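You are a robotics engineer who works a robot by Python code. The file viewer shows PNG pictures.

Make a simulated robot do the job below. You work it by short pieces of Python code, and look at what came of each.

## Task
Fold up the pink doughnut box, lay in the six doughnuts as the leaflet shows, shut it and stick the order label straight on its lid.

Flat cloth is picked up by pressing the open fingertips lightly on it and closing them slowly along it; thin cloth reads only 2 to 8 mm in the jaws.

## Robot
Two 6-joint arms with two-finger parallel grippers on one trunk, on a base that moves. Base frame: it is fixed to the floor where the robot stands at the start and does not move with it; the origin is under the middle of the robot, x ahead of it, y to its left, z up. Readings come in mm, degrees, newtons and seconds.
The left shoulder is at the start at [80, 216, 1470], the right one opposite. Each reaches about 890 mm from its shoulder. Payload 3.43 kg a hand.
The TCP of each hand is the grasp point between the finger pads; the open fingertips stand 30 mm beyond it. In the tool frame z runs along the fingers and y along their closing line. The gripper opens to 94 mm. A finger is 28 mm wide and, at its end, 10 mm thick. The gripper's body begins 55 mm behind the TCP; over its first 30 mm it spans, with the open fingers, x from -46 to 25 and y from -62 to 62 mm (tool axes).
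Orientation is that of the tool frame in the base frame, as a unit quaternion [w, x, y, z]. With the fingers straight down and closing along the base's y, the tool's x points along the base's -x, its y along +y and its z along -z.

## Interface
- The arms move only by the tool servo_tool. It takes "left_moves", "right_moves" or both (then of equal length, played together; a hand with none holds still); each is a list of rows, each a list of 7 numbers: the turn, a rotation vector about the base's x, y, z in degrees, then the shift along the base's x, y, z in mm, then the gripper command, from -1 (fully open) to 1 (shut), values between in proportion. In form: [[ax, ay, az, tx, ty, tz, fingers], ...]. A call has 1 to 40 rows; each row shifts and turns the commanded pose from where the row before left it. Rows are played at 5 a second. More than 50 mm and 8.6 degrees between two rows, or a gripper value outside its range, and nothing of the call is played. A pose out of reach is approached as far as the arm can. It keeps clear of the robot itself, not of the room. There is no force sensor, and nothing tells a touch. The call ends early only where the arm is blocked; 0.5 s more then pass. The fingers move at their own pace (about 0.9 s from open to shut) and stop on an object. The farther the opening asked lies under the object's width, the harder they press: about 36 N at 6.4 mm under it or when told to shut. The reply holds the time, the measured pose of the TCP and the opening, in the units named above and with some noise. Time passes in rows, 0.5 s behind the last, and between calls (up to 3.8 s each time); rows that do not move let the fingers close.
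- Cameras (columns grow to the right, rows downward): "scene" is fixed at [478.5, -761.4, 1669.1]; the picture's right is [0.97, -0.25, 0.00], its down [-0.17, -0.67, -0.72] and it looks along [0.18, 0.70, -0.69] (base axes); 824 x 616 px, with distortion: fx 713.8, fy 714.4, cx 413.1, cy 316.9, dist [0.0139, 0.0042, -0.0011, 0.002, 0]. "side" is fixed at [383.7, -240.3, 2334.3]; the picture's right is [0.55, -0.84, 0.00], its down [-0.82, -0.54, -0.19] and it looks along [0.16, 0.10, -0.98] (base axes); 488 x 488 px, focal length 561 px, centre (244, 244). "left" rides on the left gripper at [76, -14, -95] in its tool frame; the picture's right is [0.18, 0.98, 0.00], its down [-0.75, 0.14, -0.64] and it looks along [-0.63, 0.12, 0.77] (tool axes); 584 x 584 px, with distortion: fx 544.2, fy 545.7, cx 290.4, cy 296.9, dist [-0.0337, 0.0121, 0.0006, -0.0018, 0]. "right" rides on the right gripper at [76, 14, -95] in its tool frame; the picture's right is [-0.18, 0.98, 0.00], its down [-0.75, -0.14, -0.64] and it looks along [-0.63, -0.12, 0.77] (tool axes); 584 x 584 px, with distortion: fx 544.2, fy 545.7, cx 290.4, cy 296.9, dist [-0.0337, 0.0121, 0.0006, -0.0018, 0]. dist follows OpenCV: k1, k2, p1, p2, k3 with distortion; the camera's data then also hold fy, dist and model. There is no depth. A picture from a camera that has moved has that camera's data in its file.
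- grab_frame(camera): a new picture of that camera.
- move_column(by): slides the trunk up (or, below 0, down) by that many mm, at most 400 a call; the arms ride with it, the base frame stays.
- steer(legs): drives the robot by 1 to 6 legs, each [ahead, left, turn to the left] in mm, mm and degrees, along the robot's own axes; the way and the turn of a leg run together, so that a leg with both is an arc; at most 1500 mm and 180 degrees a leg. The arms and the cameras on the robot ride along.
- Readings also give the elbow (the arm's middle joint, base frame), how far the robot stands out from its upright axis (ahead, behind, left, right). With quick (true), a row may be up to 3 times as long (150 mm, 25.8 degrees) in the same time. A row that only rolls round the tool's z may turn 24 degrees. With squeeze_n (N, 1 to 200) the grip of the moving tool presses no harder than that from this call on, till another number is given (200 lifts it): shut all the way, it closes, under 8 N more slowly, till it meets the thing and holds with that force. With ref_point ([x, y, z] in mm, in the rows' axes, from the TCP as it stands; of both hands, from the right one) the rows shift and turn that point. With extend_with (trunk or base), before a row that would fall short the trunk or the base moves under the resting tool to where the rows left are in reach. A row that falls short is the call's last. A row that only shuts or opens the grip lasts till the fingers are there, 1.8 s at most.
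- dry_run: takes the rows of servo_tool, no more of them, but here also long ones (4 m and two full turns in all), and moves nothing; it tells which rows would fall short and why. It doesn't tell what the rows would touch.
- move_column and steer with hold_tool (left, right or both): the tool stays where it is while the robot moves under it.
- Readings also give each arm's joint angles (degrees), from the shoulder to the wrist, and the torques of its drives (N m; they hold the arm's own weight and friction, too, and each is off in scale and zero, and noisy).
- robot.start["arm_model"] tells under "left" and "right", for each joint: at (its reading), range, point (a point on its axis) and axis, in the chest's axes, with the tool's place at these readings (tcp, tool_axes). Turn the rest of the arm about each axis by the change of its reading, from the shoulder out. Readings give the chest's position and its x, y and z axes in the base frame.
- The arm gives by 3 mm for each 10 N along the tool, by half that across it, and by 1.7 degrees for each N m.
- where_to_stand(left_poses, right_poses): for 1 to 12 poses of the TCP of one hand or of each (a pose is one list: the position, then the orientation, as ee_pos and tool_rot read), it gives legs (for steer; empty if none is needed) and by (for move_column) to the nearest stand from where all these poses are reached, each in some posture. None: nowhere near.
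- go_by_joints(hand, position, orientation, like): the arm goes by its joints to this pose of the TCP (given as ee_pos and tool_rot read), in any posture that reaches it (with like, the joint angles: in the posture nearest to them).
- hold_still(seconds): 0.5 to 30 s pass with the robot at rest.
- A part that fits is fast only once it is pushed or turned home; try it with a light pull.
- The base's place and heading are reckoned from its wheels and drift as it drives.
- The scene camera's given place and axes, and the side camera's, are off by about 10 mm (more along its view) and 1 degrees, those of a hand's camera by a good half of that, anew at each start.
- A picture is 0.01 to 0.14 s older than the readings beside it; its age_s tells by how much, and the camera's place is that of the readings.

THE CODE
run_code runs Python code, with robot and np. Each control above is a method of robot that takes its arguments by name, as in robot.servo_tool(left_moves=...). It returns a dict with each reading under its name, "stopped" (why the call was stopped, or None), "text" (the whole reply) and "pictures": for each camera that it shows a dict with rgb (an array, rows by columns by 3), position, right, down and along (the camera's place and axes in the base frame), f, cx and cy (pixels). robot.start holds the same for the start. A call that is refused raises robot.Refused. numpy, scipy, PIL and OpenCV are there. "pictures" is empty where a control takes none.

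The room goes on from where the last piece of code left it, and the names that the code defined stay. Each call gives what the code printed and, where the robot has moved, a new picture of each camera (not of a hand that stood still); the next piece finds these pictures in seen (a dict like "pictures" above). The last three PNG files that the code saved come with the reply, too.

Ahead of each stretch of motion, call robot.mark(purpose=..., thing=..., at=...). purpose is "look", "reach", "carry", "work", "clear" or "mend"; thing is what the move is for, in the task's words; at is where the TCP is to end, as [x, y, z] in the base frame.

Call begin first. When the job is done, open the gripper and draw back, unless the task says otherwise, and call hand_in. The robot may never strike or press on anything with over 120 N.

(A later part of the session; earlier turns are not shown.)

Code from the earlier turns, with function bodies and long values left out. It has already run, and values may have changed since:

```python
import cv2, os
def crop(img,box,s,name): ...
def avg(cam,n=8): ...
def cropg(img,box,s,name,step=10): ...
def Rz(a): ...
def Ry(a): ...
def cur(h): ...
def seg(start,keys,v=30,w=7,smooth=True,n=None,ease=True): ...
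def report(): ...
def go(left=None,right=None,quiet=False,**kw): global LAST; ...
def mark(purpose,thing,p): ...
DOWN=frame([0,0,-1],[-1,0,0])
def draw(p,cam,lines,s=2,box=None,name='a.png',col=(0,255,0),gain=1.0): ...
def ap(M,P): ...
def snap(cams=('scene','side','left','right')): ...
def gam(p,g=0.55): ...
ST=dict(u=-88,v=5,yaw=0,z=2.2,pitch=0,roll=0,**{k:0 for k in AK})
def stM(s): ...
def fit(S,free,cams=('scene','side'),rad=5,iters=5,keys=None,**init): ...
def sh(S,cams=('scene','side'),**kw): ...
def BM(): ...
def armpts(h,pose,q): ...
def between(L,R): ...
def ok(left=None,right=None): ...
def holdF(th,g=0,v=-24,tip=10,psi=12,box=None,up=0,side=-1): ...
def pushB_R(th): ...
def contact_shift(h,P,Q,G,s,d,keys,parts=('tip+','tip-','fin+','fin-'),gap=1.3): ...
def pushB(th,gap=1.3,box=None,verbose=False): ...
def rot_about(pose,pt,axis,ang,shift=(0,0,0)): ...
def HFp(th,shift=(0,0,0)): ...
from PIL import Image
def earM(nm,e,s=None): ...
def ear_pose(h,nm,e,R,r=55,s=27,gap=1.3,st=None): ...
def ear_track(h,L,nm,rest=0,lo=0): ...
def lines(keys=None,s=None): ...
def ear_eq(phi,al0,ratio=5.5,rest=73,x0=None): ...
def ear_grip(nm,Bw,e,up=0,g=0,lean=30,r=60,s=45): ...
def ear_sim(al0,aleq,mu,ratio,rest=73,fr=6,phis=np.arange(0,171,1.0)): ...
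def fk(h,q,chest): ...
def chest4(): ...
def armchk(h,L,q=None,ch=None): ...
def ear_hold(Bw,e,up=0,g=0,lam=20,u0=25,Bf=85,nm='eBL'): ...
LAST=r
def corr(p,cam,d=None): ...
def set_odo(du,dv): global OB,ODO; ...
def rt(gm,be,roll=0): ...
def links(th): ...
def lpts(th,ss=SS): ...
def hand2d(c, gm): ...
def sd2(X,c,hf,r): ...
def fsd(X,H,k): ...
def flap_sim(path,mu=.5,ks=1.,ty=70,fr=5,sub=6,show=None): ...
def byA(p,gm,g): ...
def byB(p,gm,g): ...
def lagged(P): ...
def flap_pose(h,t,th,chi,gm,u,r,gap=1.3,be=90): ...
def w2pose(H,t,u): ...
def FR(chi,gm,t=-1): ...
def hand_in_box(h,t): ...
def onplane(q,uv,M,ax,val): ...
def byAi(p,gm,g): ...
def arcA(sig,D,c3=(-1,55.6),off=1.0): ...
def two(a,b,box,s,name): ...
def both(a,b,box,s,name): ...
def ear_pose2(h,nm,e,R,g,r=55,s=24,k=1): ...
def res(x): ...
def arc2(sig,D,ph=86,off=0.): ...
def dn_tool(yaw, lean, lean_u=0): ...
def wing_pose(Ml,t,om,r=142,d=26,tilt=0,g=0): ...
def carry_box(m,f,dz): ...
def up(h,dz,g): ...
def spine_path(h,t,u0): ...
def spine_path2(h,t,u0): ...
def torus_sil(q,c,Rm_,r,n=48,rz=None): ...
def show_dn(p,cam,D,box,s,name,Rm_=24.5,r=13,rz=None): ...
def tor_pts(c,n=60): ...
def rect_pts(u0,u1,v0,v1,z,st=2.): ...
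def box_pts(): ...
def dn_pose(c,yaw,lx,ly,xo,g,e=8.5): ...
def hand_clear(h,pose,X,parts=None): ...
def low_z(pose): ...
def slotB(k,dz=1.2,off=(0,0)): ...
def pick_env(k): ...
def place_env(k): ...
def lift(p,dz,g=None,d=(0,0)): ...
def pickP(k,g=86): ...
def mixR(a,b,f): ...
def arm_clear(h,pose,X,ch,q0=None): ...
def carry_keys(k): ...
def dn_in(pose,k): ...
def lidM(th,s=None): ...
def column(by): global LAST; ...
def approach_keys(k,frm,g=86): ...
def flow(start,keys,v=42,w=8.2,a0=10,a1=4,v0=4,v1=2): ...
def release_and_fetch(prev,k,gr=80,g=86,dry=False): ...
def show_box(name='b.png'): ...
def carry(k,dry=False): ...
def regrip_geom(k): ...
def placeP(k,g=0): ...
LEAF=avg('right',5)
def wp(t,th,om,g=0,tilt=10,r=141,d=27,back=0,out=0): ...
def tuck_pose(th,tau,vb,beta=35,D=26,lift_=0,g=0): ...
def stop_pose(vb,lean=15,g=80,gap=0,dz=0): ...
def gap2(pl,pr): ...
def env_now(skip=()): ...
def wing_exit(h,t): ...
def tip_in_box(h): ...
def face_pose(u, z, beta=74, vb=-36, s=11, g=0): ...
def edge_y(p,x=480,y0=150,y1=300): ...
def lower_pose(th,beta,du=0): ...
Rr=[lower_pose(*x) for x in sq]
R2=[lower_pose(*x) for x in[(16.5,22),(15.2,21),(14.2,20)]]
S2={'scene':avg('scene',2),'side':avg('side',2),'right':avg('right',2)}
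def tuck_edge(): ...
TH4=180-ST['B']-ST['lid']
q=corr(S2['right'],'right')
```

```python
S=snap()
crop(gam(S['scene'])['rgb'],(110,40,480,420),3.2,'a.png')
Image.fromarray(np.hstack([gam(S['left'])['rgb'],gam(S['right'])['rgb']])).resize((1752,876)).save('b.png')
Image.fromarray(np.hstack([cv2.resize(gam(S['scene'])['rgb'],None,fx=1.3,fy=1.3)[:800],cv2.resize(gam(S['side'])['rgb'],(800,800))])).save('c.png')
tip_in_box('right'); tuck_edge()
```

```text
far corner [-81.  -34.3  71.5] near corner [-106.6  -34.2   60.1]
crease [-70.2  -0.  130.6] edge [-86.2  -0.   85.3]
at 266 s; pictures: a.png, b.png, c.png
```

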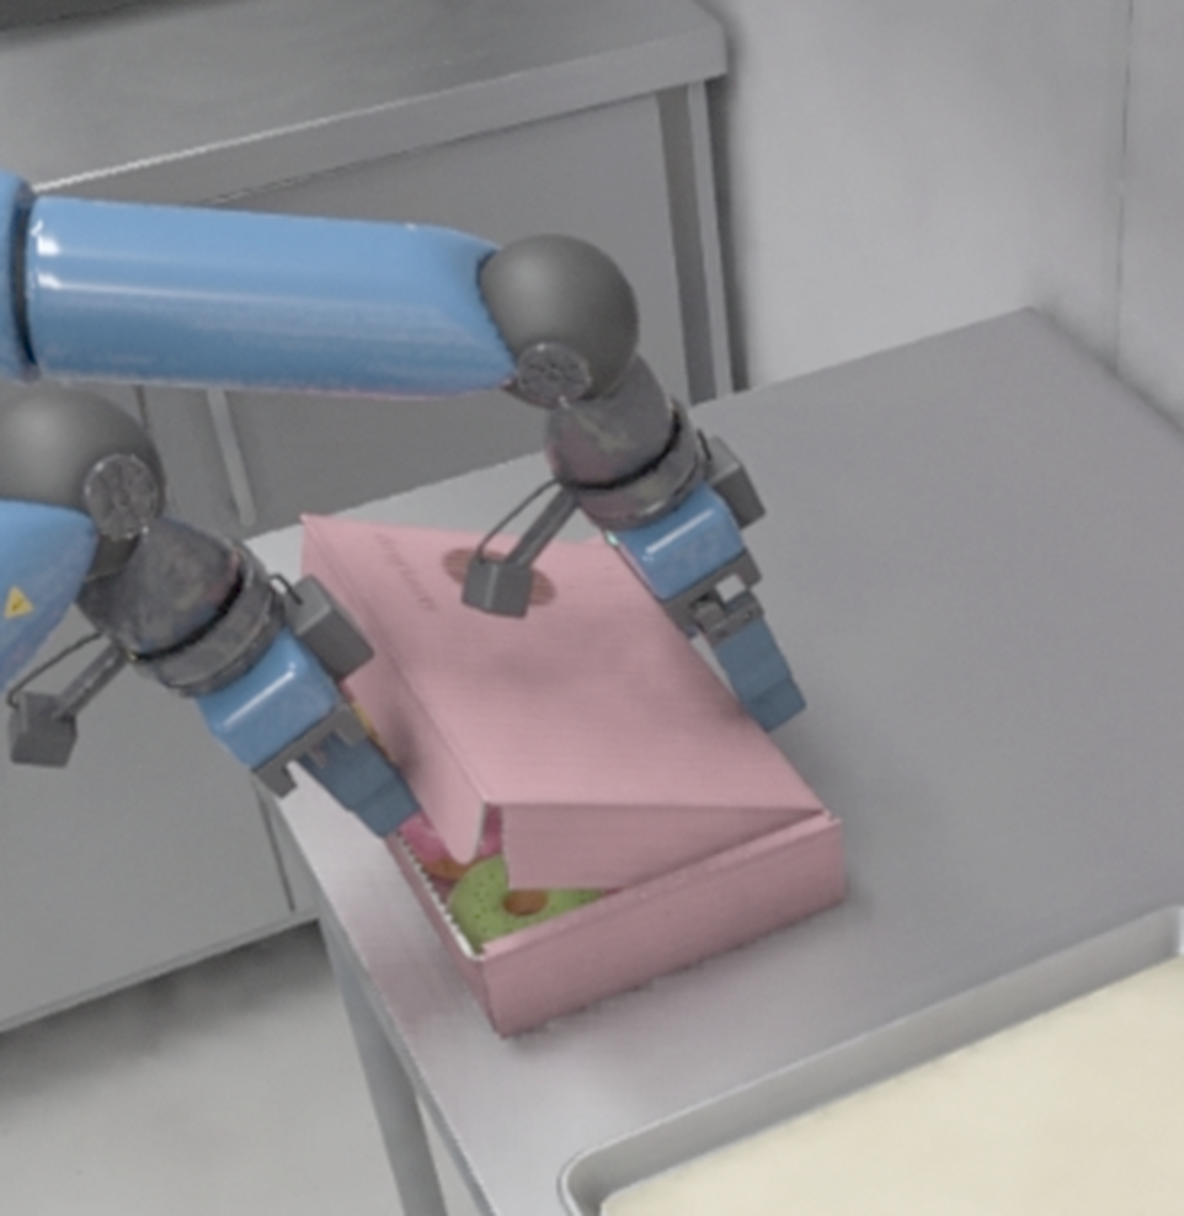

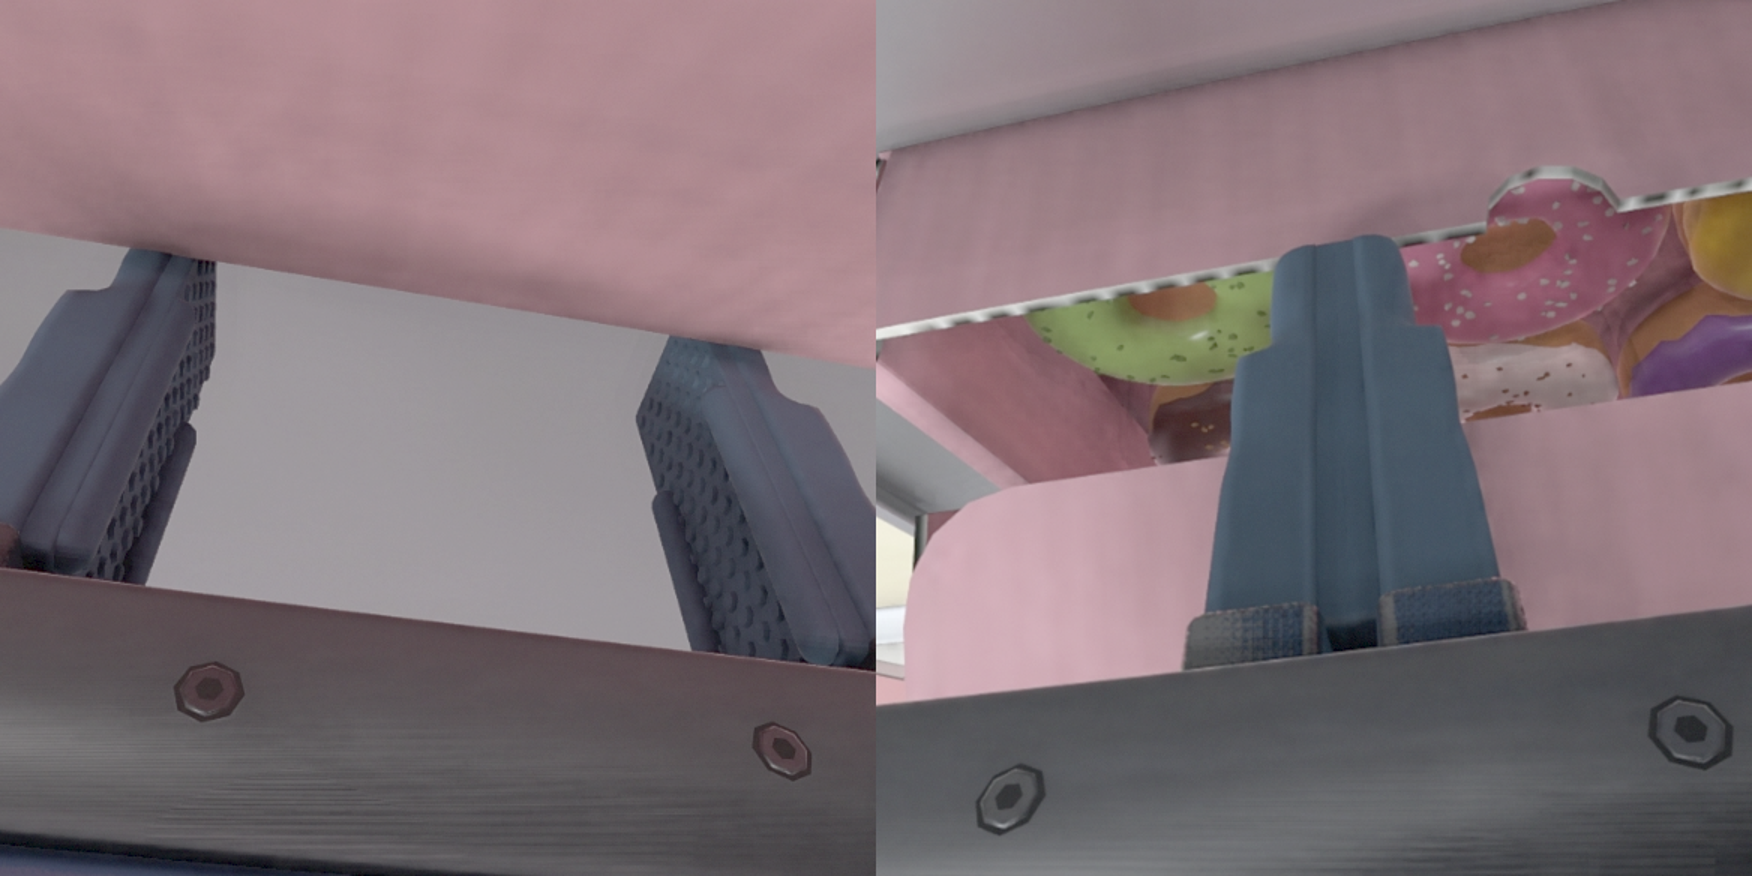

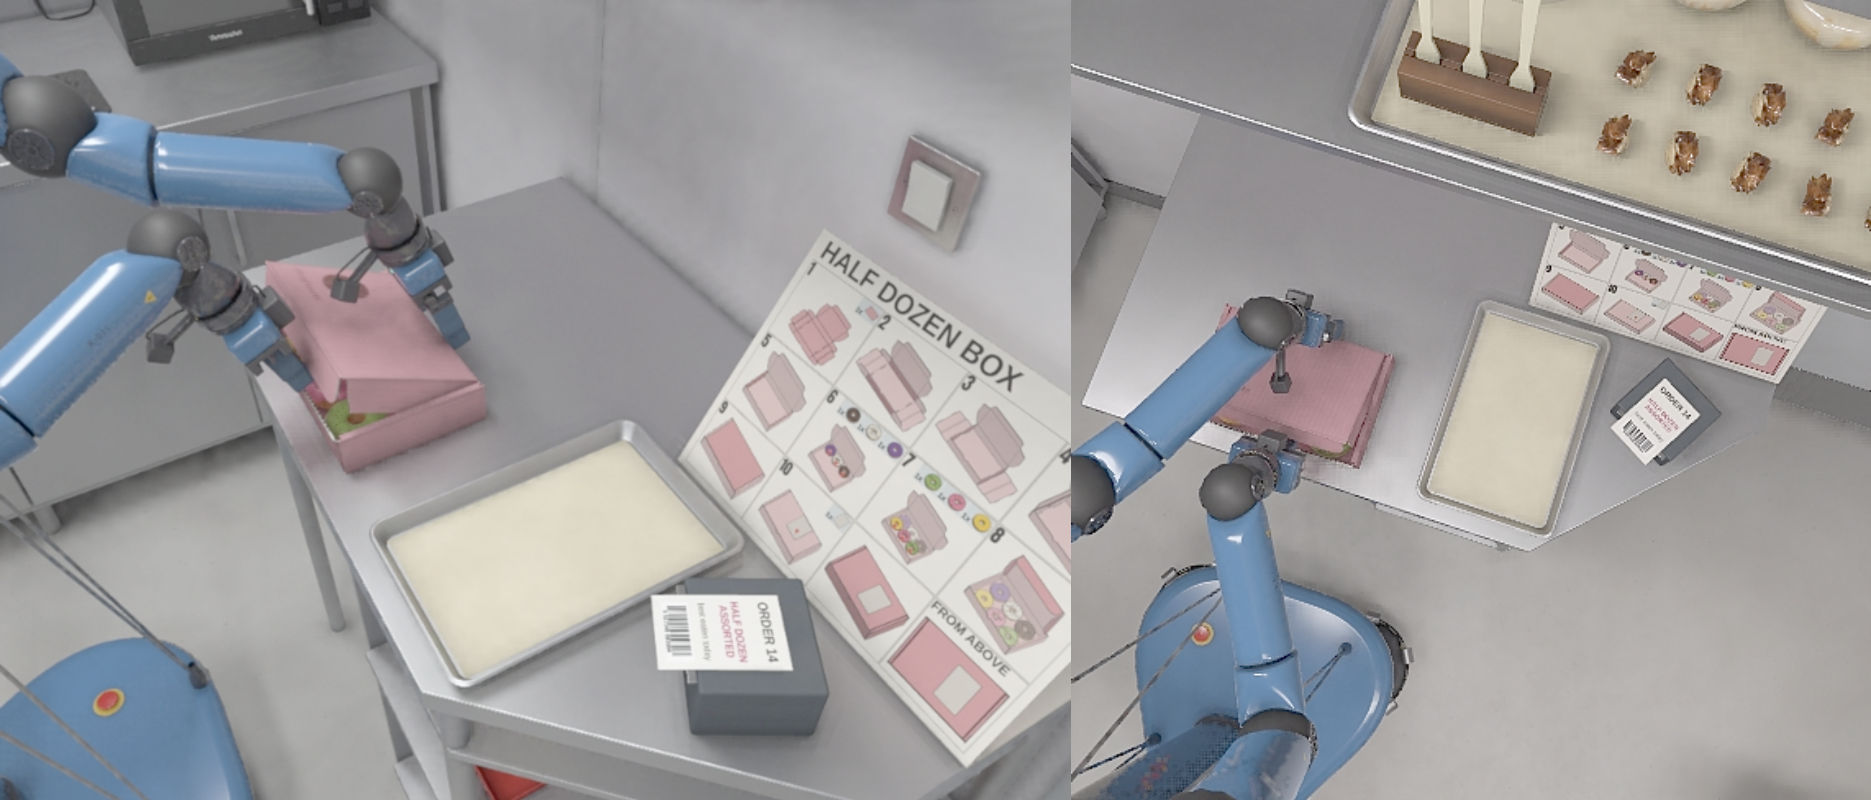

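```python
vbR=-34.3
k1=face_pose(-83.5,57.5,beta=12,vb=vbR,s=28)
k2=face_pose(-83.2,49.5,beta=12,vb=vbR,s=28)
R_=seg(cur('right'),[k1],v=6,w=3.5)+seg(k1,[k2],n=3,ease=False)
print(len(R_),ok(right=R_)); print(armchk('right',R_[-1:]).round(0))
between([cur('left')],R_)
X=env_now(); print([round(hand_clear('right',p,X,parts=['body','aux','neck']),1) for p in R_])
tq0=np.array(LAST['right_joint torques'])
mark('work','tuck of the lid, guided into the box',k1[0]); go(right=R_); tip_in_box('right')
S=snap(('scene','side','right')); fit(S,'u v yaw lid tuck',keys=['lid','tuck','sR','base'],rad=6,tuck=93); tuck_edge()
crop(gam(S['scene'])['rgb'],(170,200,400,380),5,'a.png'); Image.fromarray(gam(S['right'])['rgb']).resize((1000,1000)).save('b.png')
```

```text
8 True
[[ 24. 233.   0. -26.   5.  97.  -5. -91.  25.]]
between hands (18, 4)
[np.float64(36.9), np.float64(32.5), np.float64(27.6), np.float64(24.0), np.float64(22.3), np.float64(19.7), np.float64(17.0), np.float64(14.4)]
left at [ 67.2 -17.1  73.7] err [ 0.9 -2.   0.9] rot err [-0.1 -0.5  0.4] g 80.0 q [-22.9, 39.9, 0.0, 41.3, -7.8, -64.5, 25.5] tq [-1.77, 17.46, -1.05, 3.85, 0.23, -0.93, -0.31]
right at [-131.6  -58.6   82. ] err [-1.3 -1.4  6.1] rot err [-0.  -0.4  0.2] g 0.0 q [-26.0, 4.9, 0.0, 98.0, -5.3, -91.6, 24.5] tq [-0.85, 5.14, -0.36, 1.19, -0.07, 0.46, 0.23]
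t 268.1 chest [-66.2, 10.4, 1486.6] stopped None
far corner [-84.3 -35.6  55.7] near corner [-111.6  -35.7   49.7]
fit [-27.8, -21.8, 0.7, 63.2, 93.5] sd [0.4, 0.2, 0.2, 0.2, 1.4] n 119 med 0.24
{'u': -27.8, 'v': -21.8, 'yaw': 0.7, 'lid': 63.2, 'tuck': 93.5}
crease [-71.2  -0.  128.4] edge [-88.9  -0.   83.7]
at 268 s; pictures: scene, right, side, a.png, b.png
```

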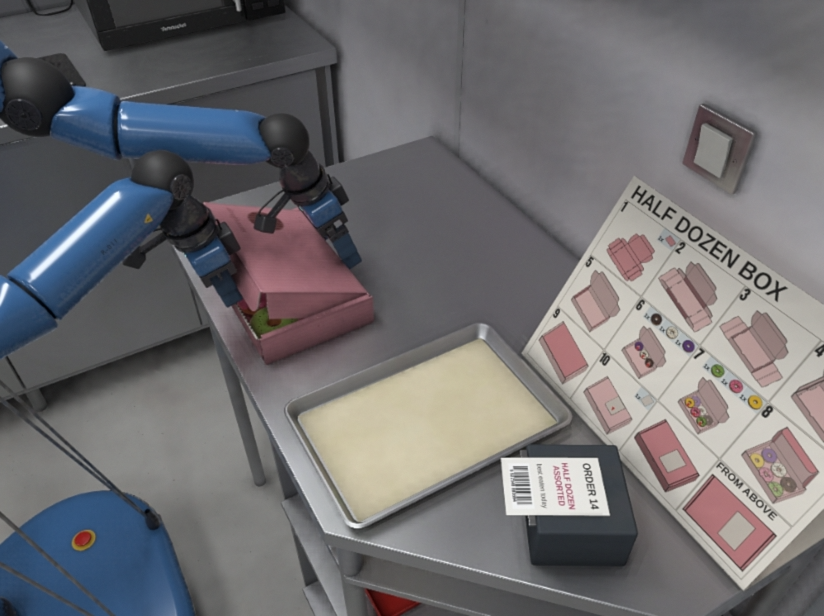

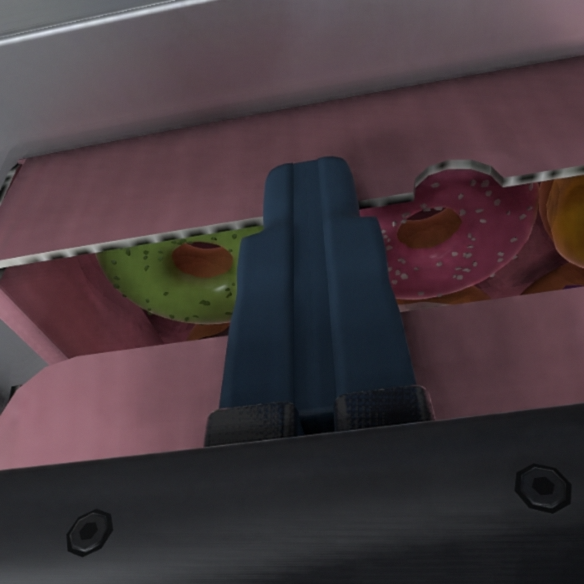

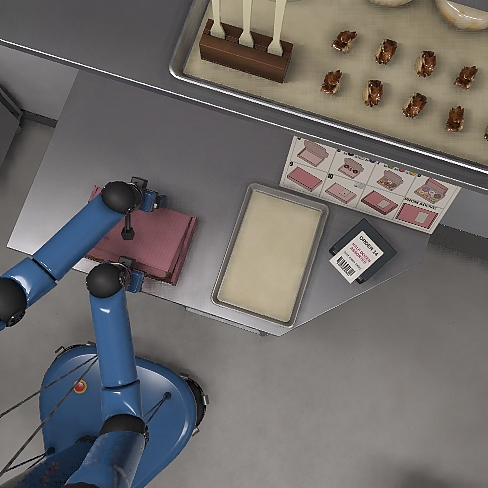

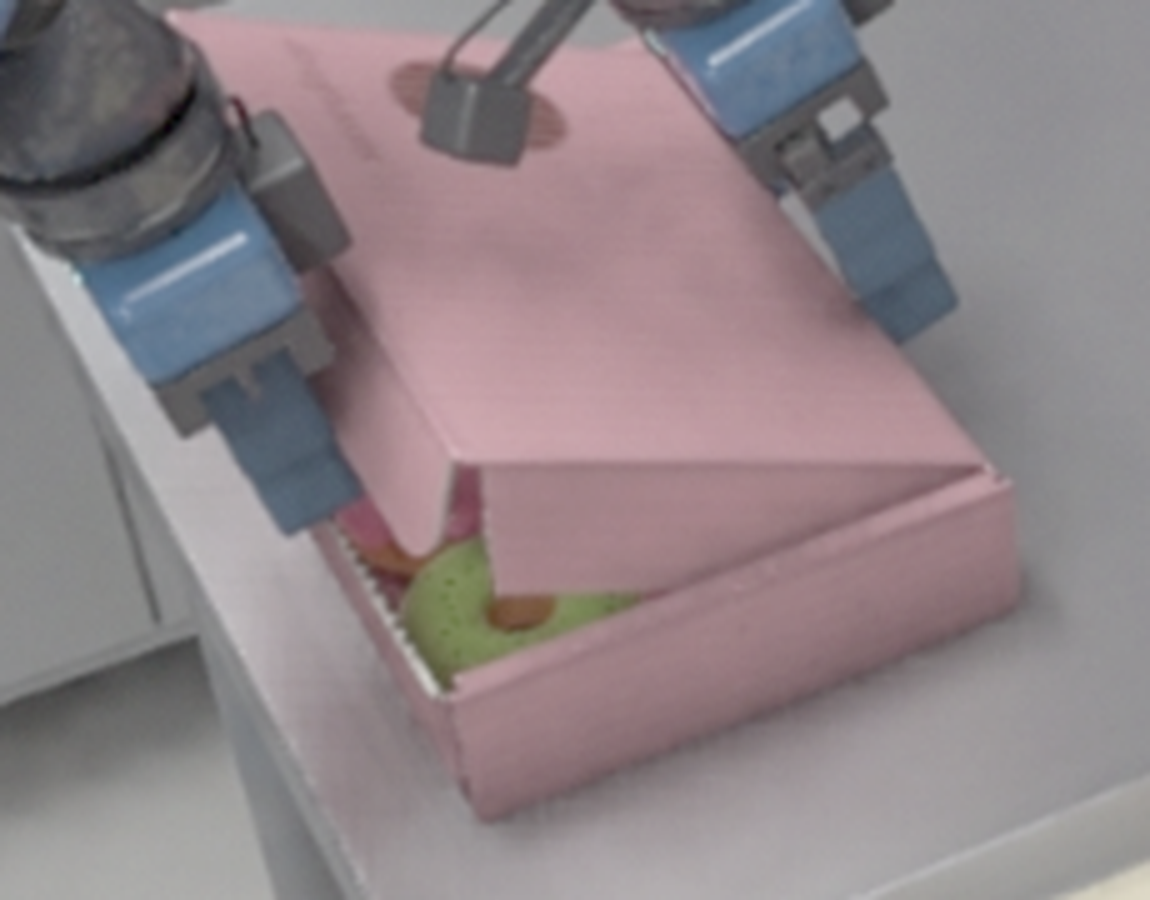

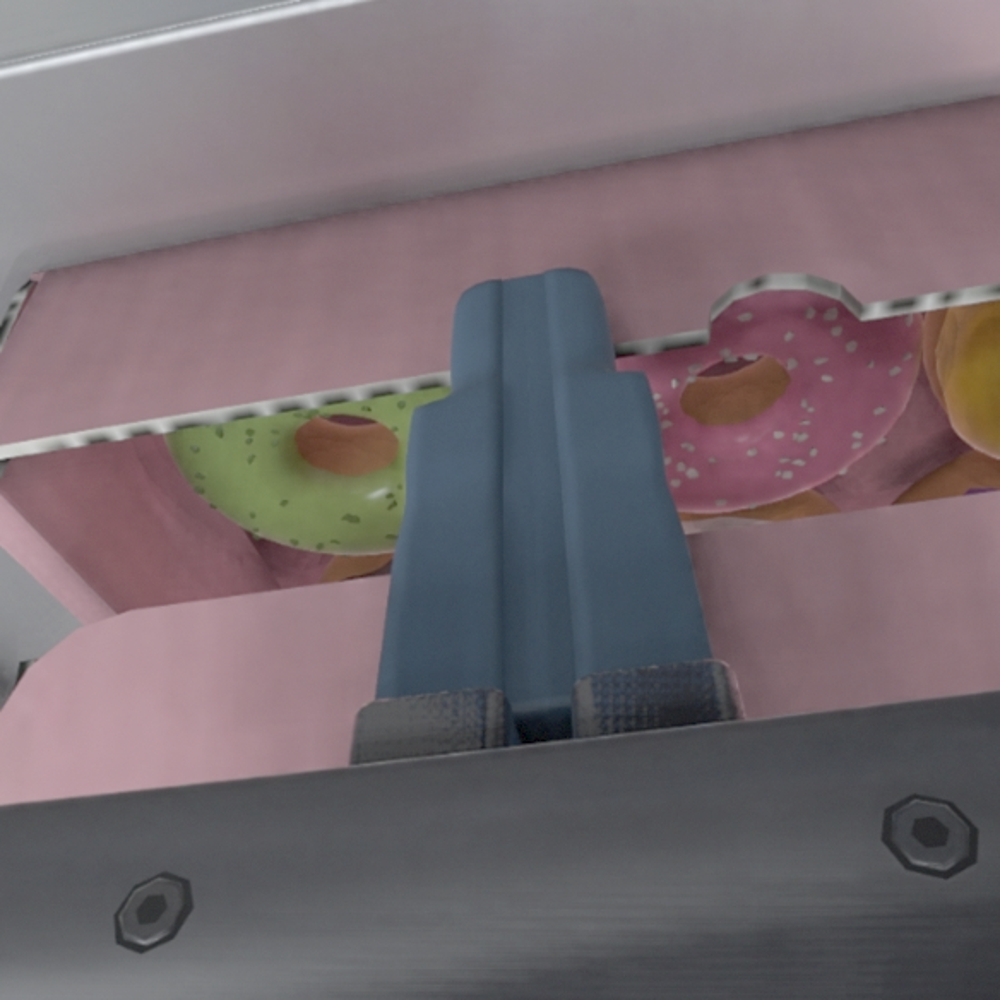

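```python
def press_pose(th,r,vb,yaw=0,lean=0,g=80,dz=0):
    # lowest-touching corner of the fingertips lies on the lid's outside; r = place of the TCP axis along the lid
    R=BM()[:3,:3]@Rz(yaw)@Ry(-lean)@DOWN; M=lidM(th); n=-M[:3,2]
    cs=np.array([[x,y,30.] for x in(-14,14) for y in(-(g/2+10),(g/2+10))]); d=((cs-[0,0,30])@R.T)@n
    tipc=ap(M,[r,vb,-1.3])+n*(-d.min()+dz)
    return (tipc-30*R[:,2],R,g)
for vb,yaw,lean,g,r in[(55,0,0,80,120),(65,0,0,80,120),(65,0,0,80,100),(65,0,10,80,110),(90,0,0,0,120),(90,-30,0,0,120),(90,-60,0,0,120),(100,0,5,0,125),(100,-20,5,0,125)]:
    L=[press_pose(t,r,vb,yaw,lean,g) for t in(25,18,11)]
    print(vb,yaw,lean,g,r,end=' '); between(L,[cur('right')]); print(armchk('left',L[::2]).round(0))
```

```text
55 0 0 80 120 between hands (9, 2)
[[   9.  299.    0.  -20.   25.   80.    0. -106.   21.]
 [  13.  289.    0.  -20.   23.   79.    0. -102.   21.]]
65 0 0 80 120 between hands (18, 2)
[[   9.  299.    0.  -19.   25.   81.    0. -106.   20.]
 [  13.  290.    0.  -19.   22.   80.    0. -102.   20.]]
65 0 0 80 100 between hands (17, 2)
[[  12.  311.    0.  -18.   28.   75.    0. -103.   19.]
 [  15.  303.    0.  -18.   26.   74.    0. -100.   19.]]
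65 0 10 80 110 between hands (17, 1)
[[ 17. 280.   0. -20.  20.  88.  -4. -98.  20.]
 [ 20. 271.   0. -21.  18.  86.  -4. -95.  21.]]
90 0 0 0 120 between hands (42, 2)
[[   8.  302.    0.  -16.   24.   83.    0. -107.   17.]
 [  12.  292.    0.  -16.   21.   82.    0. -103.   17.]]
90 -30 0 0 120 between hands (42, 2)
[[   8.  302.    0.  -16.   24.   83.    0. -107.  -13.]
 [  12.  292.    0.  -16.   21.   82.    0. -103.  -13.]]
90 -60 0 0 120 between hands (40, 2)
[[   8.  302.    0.  -16.   24.   83.    0. -107.  -43.]
 [  12.  292.    0.  -16.   21.   82.    0. -103.  -43.]]
100 0 5 0 125 between hands (41, 2)
[[  10.  288.    0.  -16.   19.   90.   -1. -105.   16.]
 [  15.  277.    0.  -16.   17.   88.   -1. -100.   17.]]
100 -20 5 0 125 between hands (45, 2)
[[  10.  289.    0.  -15.   19.   90.    0. -105.   -4.]
 [  15.  279.    0.  -15.   17.   89.    0. -100.   -4.]]
at 268 s; pictures: none, as the robot has not moved
```

```python
c=cur('left'); PL=lambda th,dz=0,r=120: press_pose(th,r,85,0,8,0,dz)
th0=180-ST['B']-ST['lid']; print(th0)
a=lift(c,34,g=60,d=(6,3)); e=PL(th0,4); m=((a[0]+e[0])/2+[0,0,22],mixR(a[1],e[1],.6) if 'mixR' in globals() else e[1],10); m2=lift(e,16)
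L=flow(c,[a,m,m2,e],v=32,a0=8,a1=4)
X=env_now(); print(len(L),[round(float(hand_clear('left',p,X)),1) for p in L]); between(L,[cur('right')]); print(armchk('left',L).min(0).round(0), ok(left=L))
```

```text
25.017370077173076
12 [1.8, 11.3, 29.4, 36.0, 35.2, 32.7, 28.9, 25.2, 22.0, 16.4, 9.6, 6.1]
between hands (21, 0)
[  11.  283.    0.  -23.   19.   43.   -7. -104.   18.] True
at 268 s; pictures: scene, side
```

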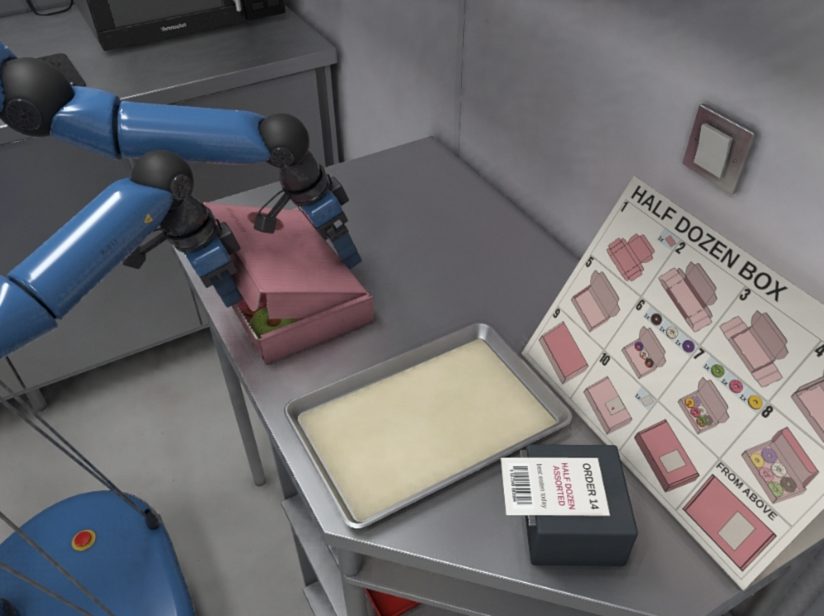

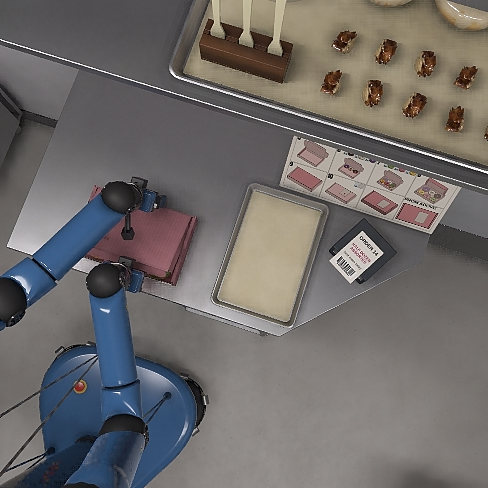

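```python
mark('reach','lid of the box',e[0]); go(left=L); tip_in_box('right')
S=snap(('scene','side','right')); fit(S,'u v yaw lid tuck',keys=['lid','tuck','sR','base'],rad=6); tuck_edge()
crop(gam(S['scene'])['rgb'],(170,200,400,380),5,'a.png')
```

```text
left at [-49.8  62.  144.4] err [-0.9 -0.9 -2.1] rot err [ 0.1 -0.2  0.2] g 0.1 q [-17.9, 19.3, 0.0, 90.3, -2.7, -101.8, 18.1] tq [0.09, 15.92, -0.96, 6.08, -0.1, 0.18, -0.12]
right at [-131.7  -58.6   82. ] err [-1.4 -1.4  6.1] rot err [-0.  -0.6  0.2] g 0.0 q [-26.0, 4.9, 0.0, 97.9, -5.3, -91.4, 24.5] tq [-0.7, 5.63, -0.28, 1.33, 0.16, 0.08, 0.12]
t 271.5 chest [-68.2, 9.5, 1487.0] stopped None
far corner [-84.2 -35.5  55.8] near corner [-111.5  -35.5   49.7]
fit [-27.6, -21.7, 0.6, 63.4, 86.6] sd [0.1, 0.2, 0.1, 0.2, 0.8] n 178 med 0.15
{'u': -27.6, 'v': -21.7, 'yaw': 0.6, 'lid': 63.4, 'tuck': 86.6}
crease [-71.4  -0.  128. ] edge [-94.1  -0.   85.7]
at 272 s; pictures: scene, left, side, a.png
```

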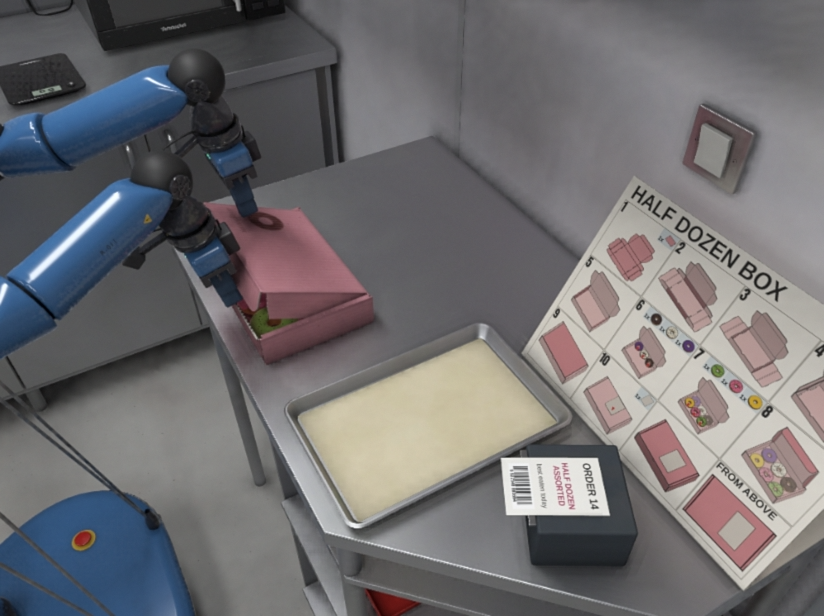

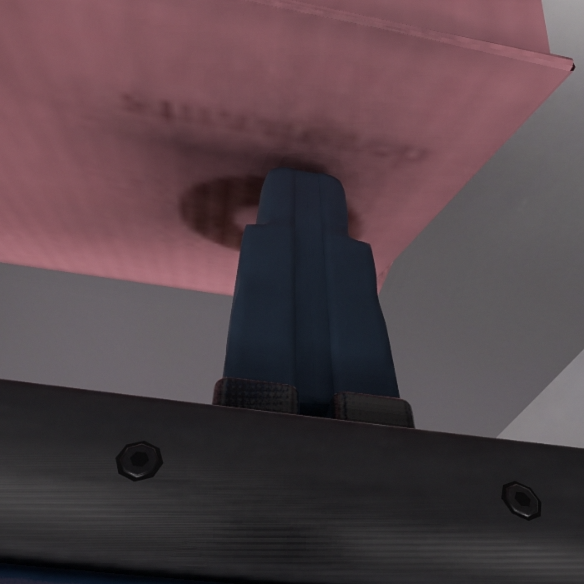

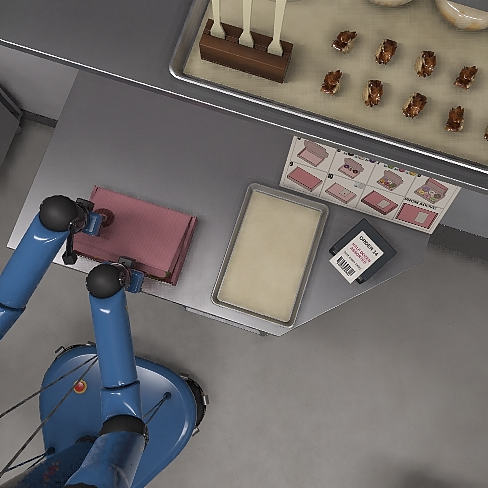

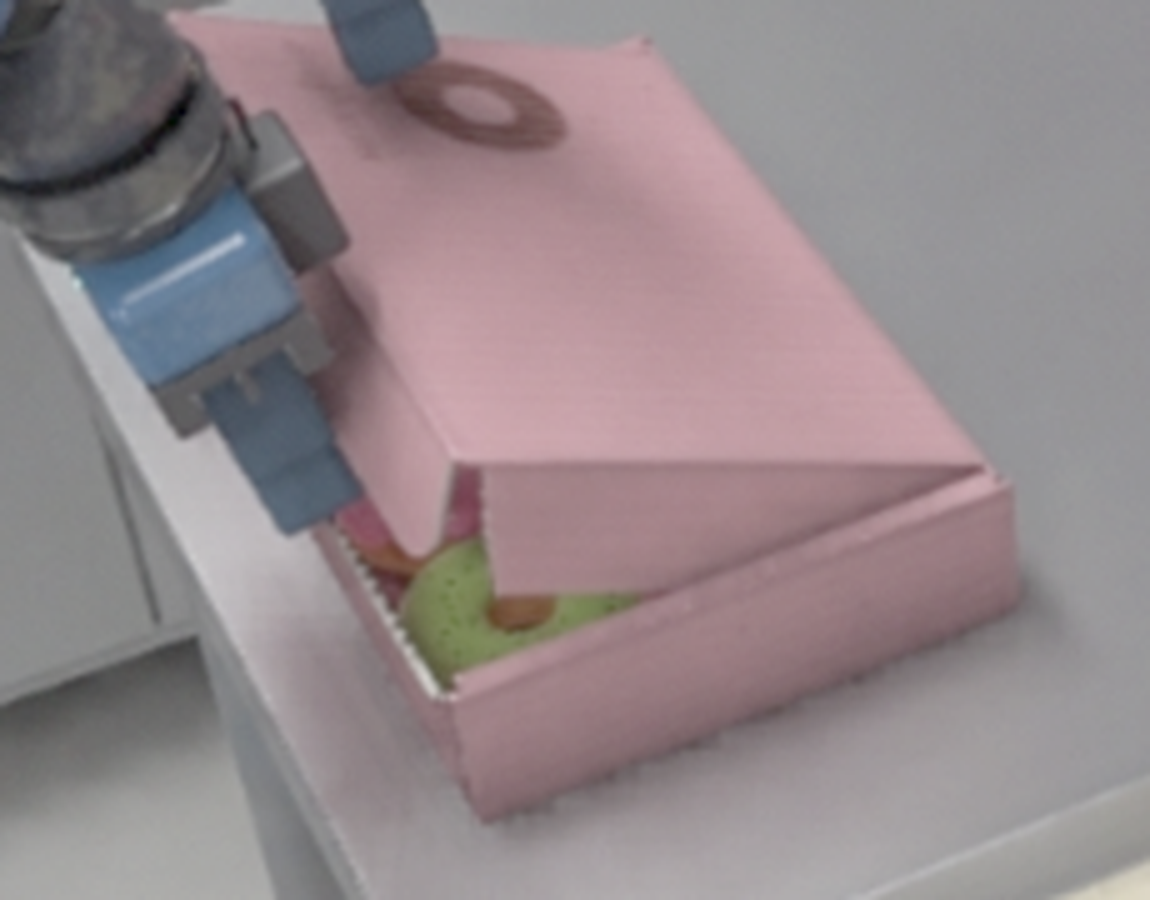

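```python
ST['tuck']=93.5
ths=[23.5,21.5,19.5,17.5,15.5,13.5,11.8,10.3,9.2,8.5]
L=[PL(t) for t in ths]
mark('work','lid, pressed down with the tuck going in',L[-1][0]); go(left=L); tip_in_box('right')
S=snap(('scene','side','right')); fit(S,'u v yaw lid',keys=['lid','sR','base'],rad=7,lid=77,tuck=101); tuck_edge()
crop(gam(S['scene'])['rgb'],(170,200,400,380),5,'a.png'); Image.fromarray(gam(S['right'])['rgb']).resize((1000,1000)).save('b.png')
```

```text
left at [-62.8  62.8 109.4] err [ 0.4 -0.1  2.4] rot err [-0.  -0.5  0.3] g 0.1 q [-18.4, 16.2, 0.0, 88.0, -2.8, -96.3, 18.8] tq [-0.88, 11.52, -0.92, 4.46, 0.12, -0.24, -0.08]
right at [-132.5  -57.5   83. ] err [-2.1 -0.2  7.1] rot err [-0.1 -0.3  0. ] g 0.0 q [-25.9, 4.9, 0.0, 97.8, -5.2, -91.7, 24.4] tq [-0.24, 6.32, -0.5, 2.19, -0.01, 0.56, 0.12]
t 273.7 chest [-69.0, 11.0, 1485.1] stopped None
far corner [-85.2 -34.7  56.7] near corner [-112.5  -34.8   50.7]
fit [-27.6, -21.7, 0.6, 78.2] sd [0.1, 0.2, 0.1, 0.3] n 165 med 0.13
{'u': -27.6, 'v': -21.7, 'yaw': 0.6, 'lid': 78.2}
crease [-84.9  -0.   84.9] edge [-84.2  -0.   36.9]
at 274 s; pictures: scene, left, side, a.png, b.png
```

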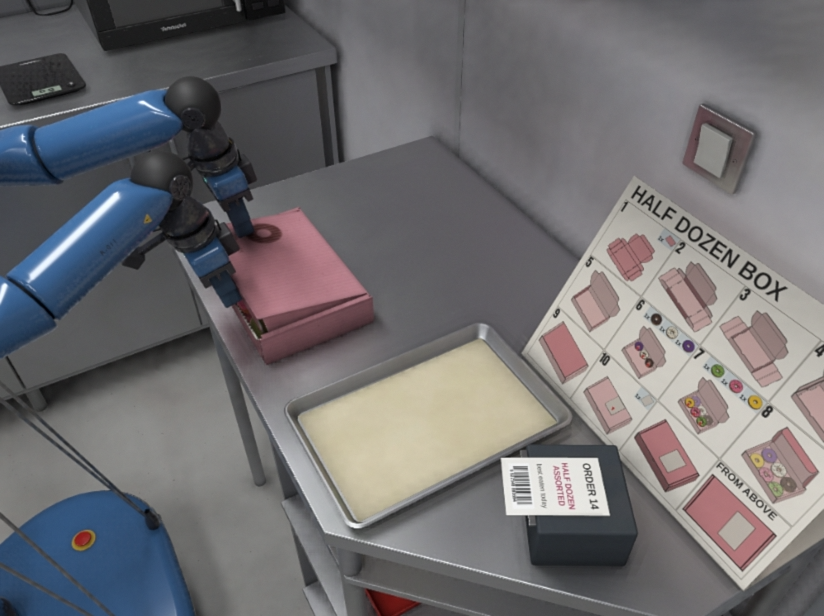

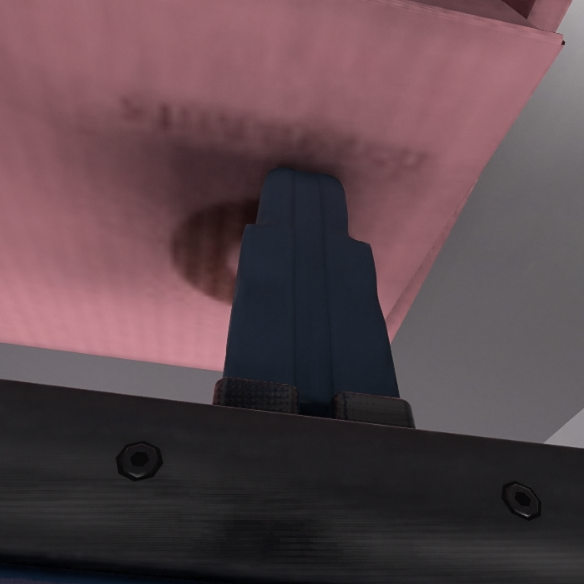

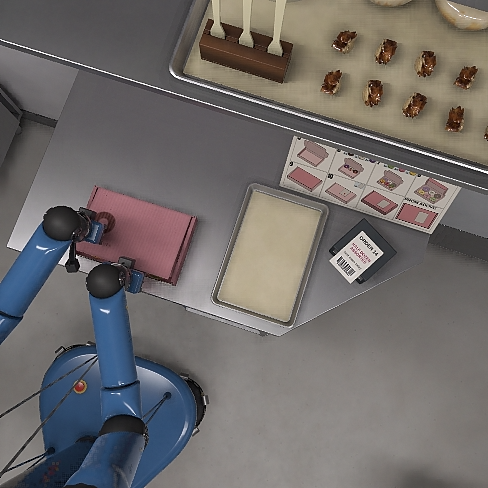

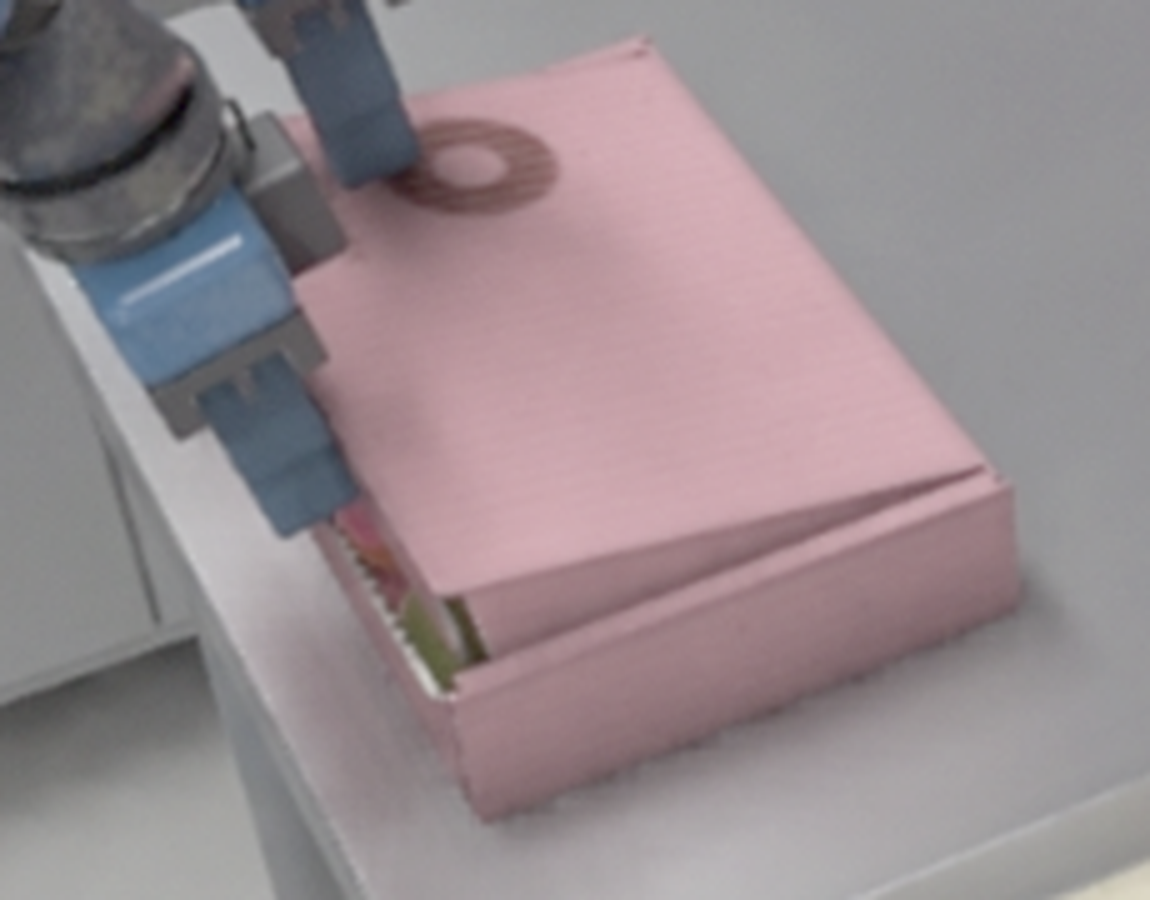

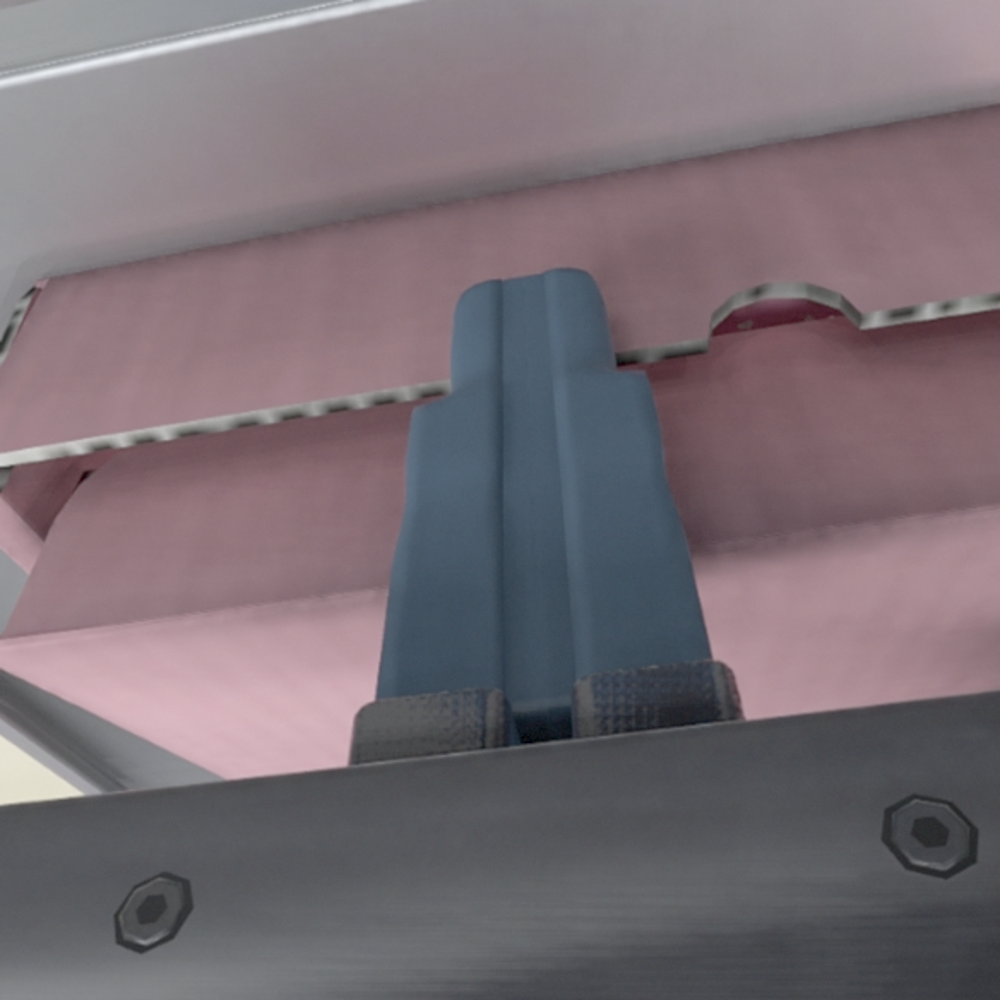

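```python
A_sc=avg('scene',8); A_sd=avg('side',8)
cropg(gam(A_sc,.8)['rgb'],(480,420,660,580),7,'a.png')
cropg(gam(A_sd,.8)['rgb'],(315,205,410,300),12,'b.png')
print(type(LEAF), LEAF.keys() if isinstance(LEAF,dict) else '')
lf=LEAF['right'] if 'right' in LEAF else LEAF
Image.fromarray(cv2.resize(gam(lf,.8)['rgb'],None,fx=2.2,fy=2.2,interpolation=cv2.INTER_CUBIC)).save('c.png')
```

```text
<class 'dict'> dict_keys(['position', 'right', 'down', 'along', 'f', 'cx', 'cy', 'fy', 'dist', 'model', 'age_s', 'rgb'])
Traceback (most recent call last):
  File "code192", line 7, in <module>
    Image.fromarray(cv2.resize(gam(lf,.8)['rgb'],None,fx=2.2,fy=2.2,interpolation=cv2.INTER_CUBIC)).save('c.png')
                               ~~~^^^^^^^
  File "code23", line 3, in gam
    q=dict(p); q['rgb']=(255*(p['rgb']/255.)**g).astype(np.uint8); return q
TypeError: cannot convert dictionary update sequence element #0 to a sequence
at 274 s; pictures: a.png, b.png
```

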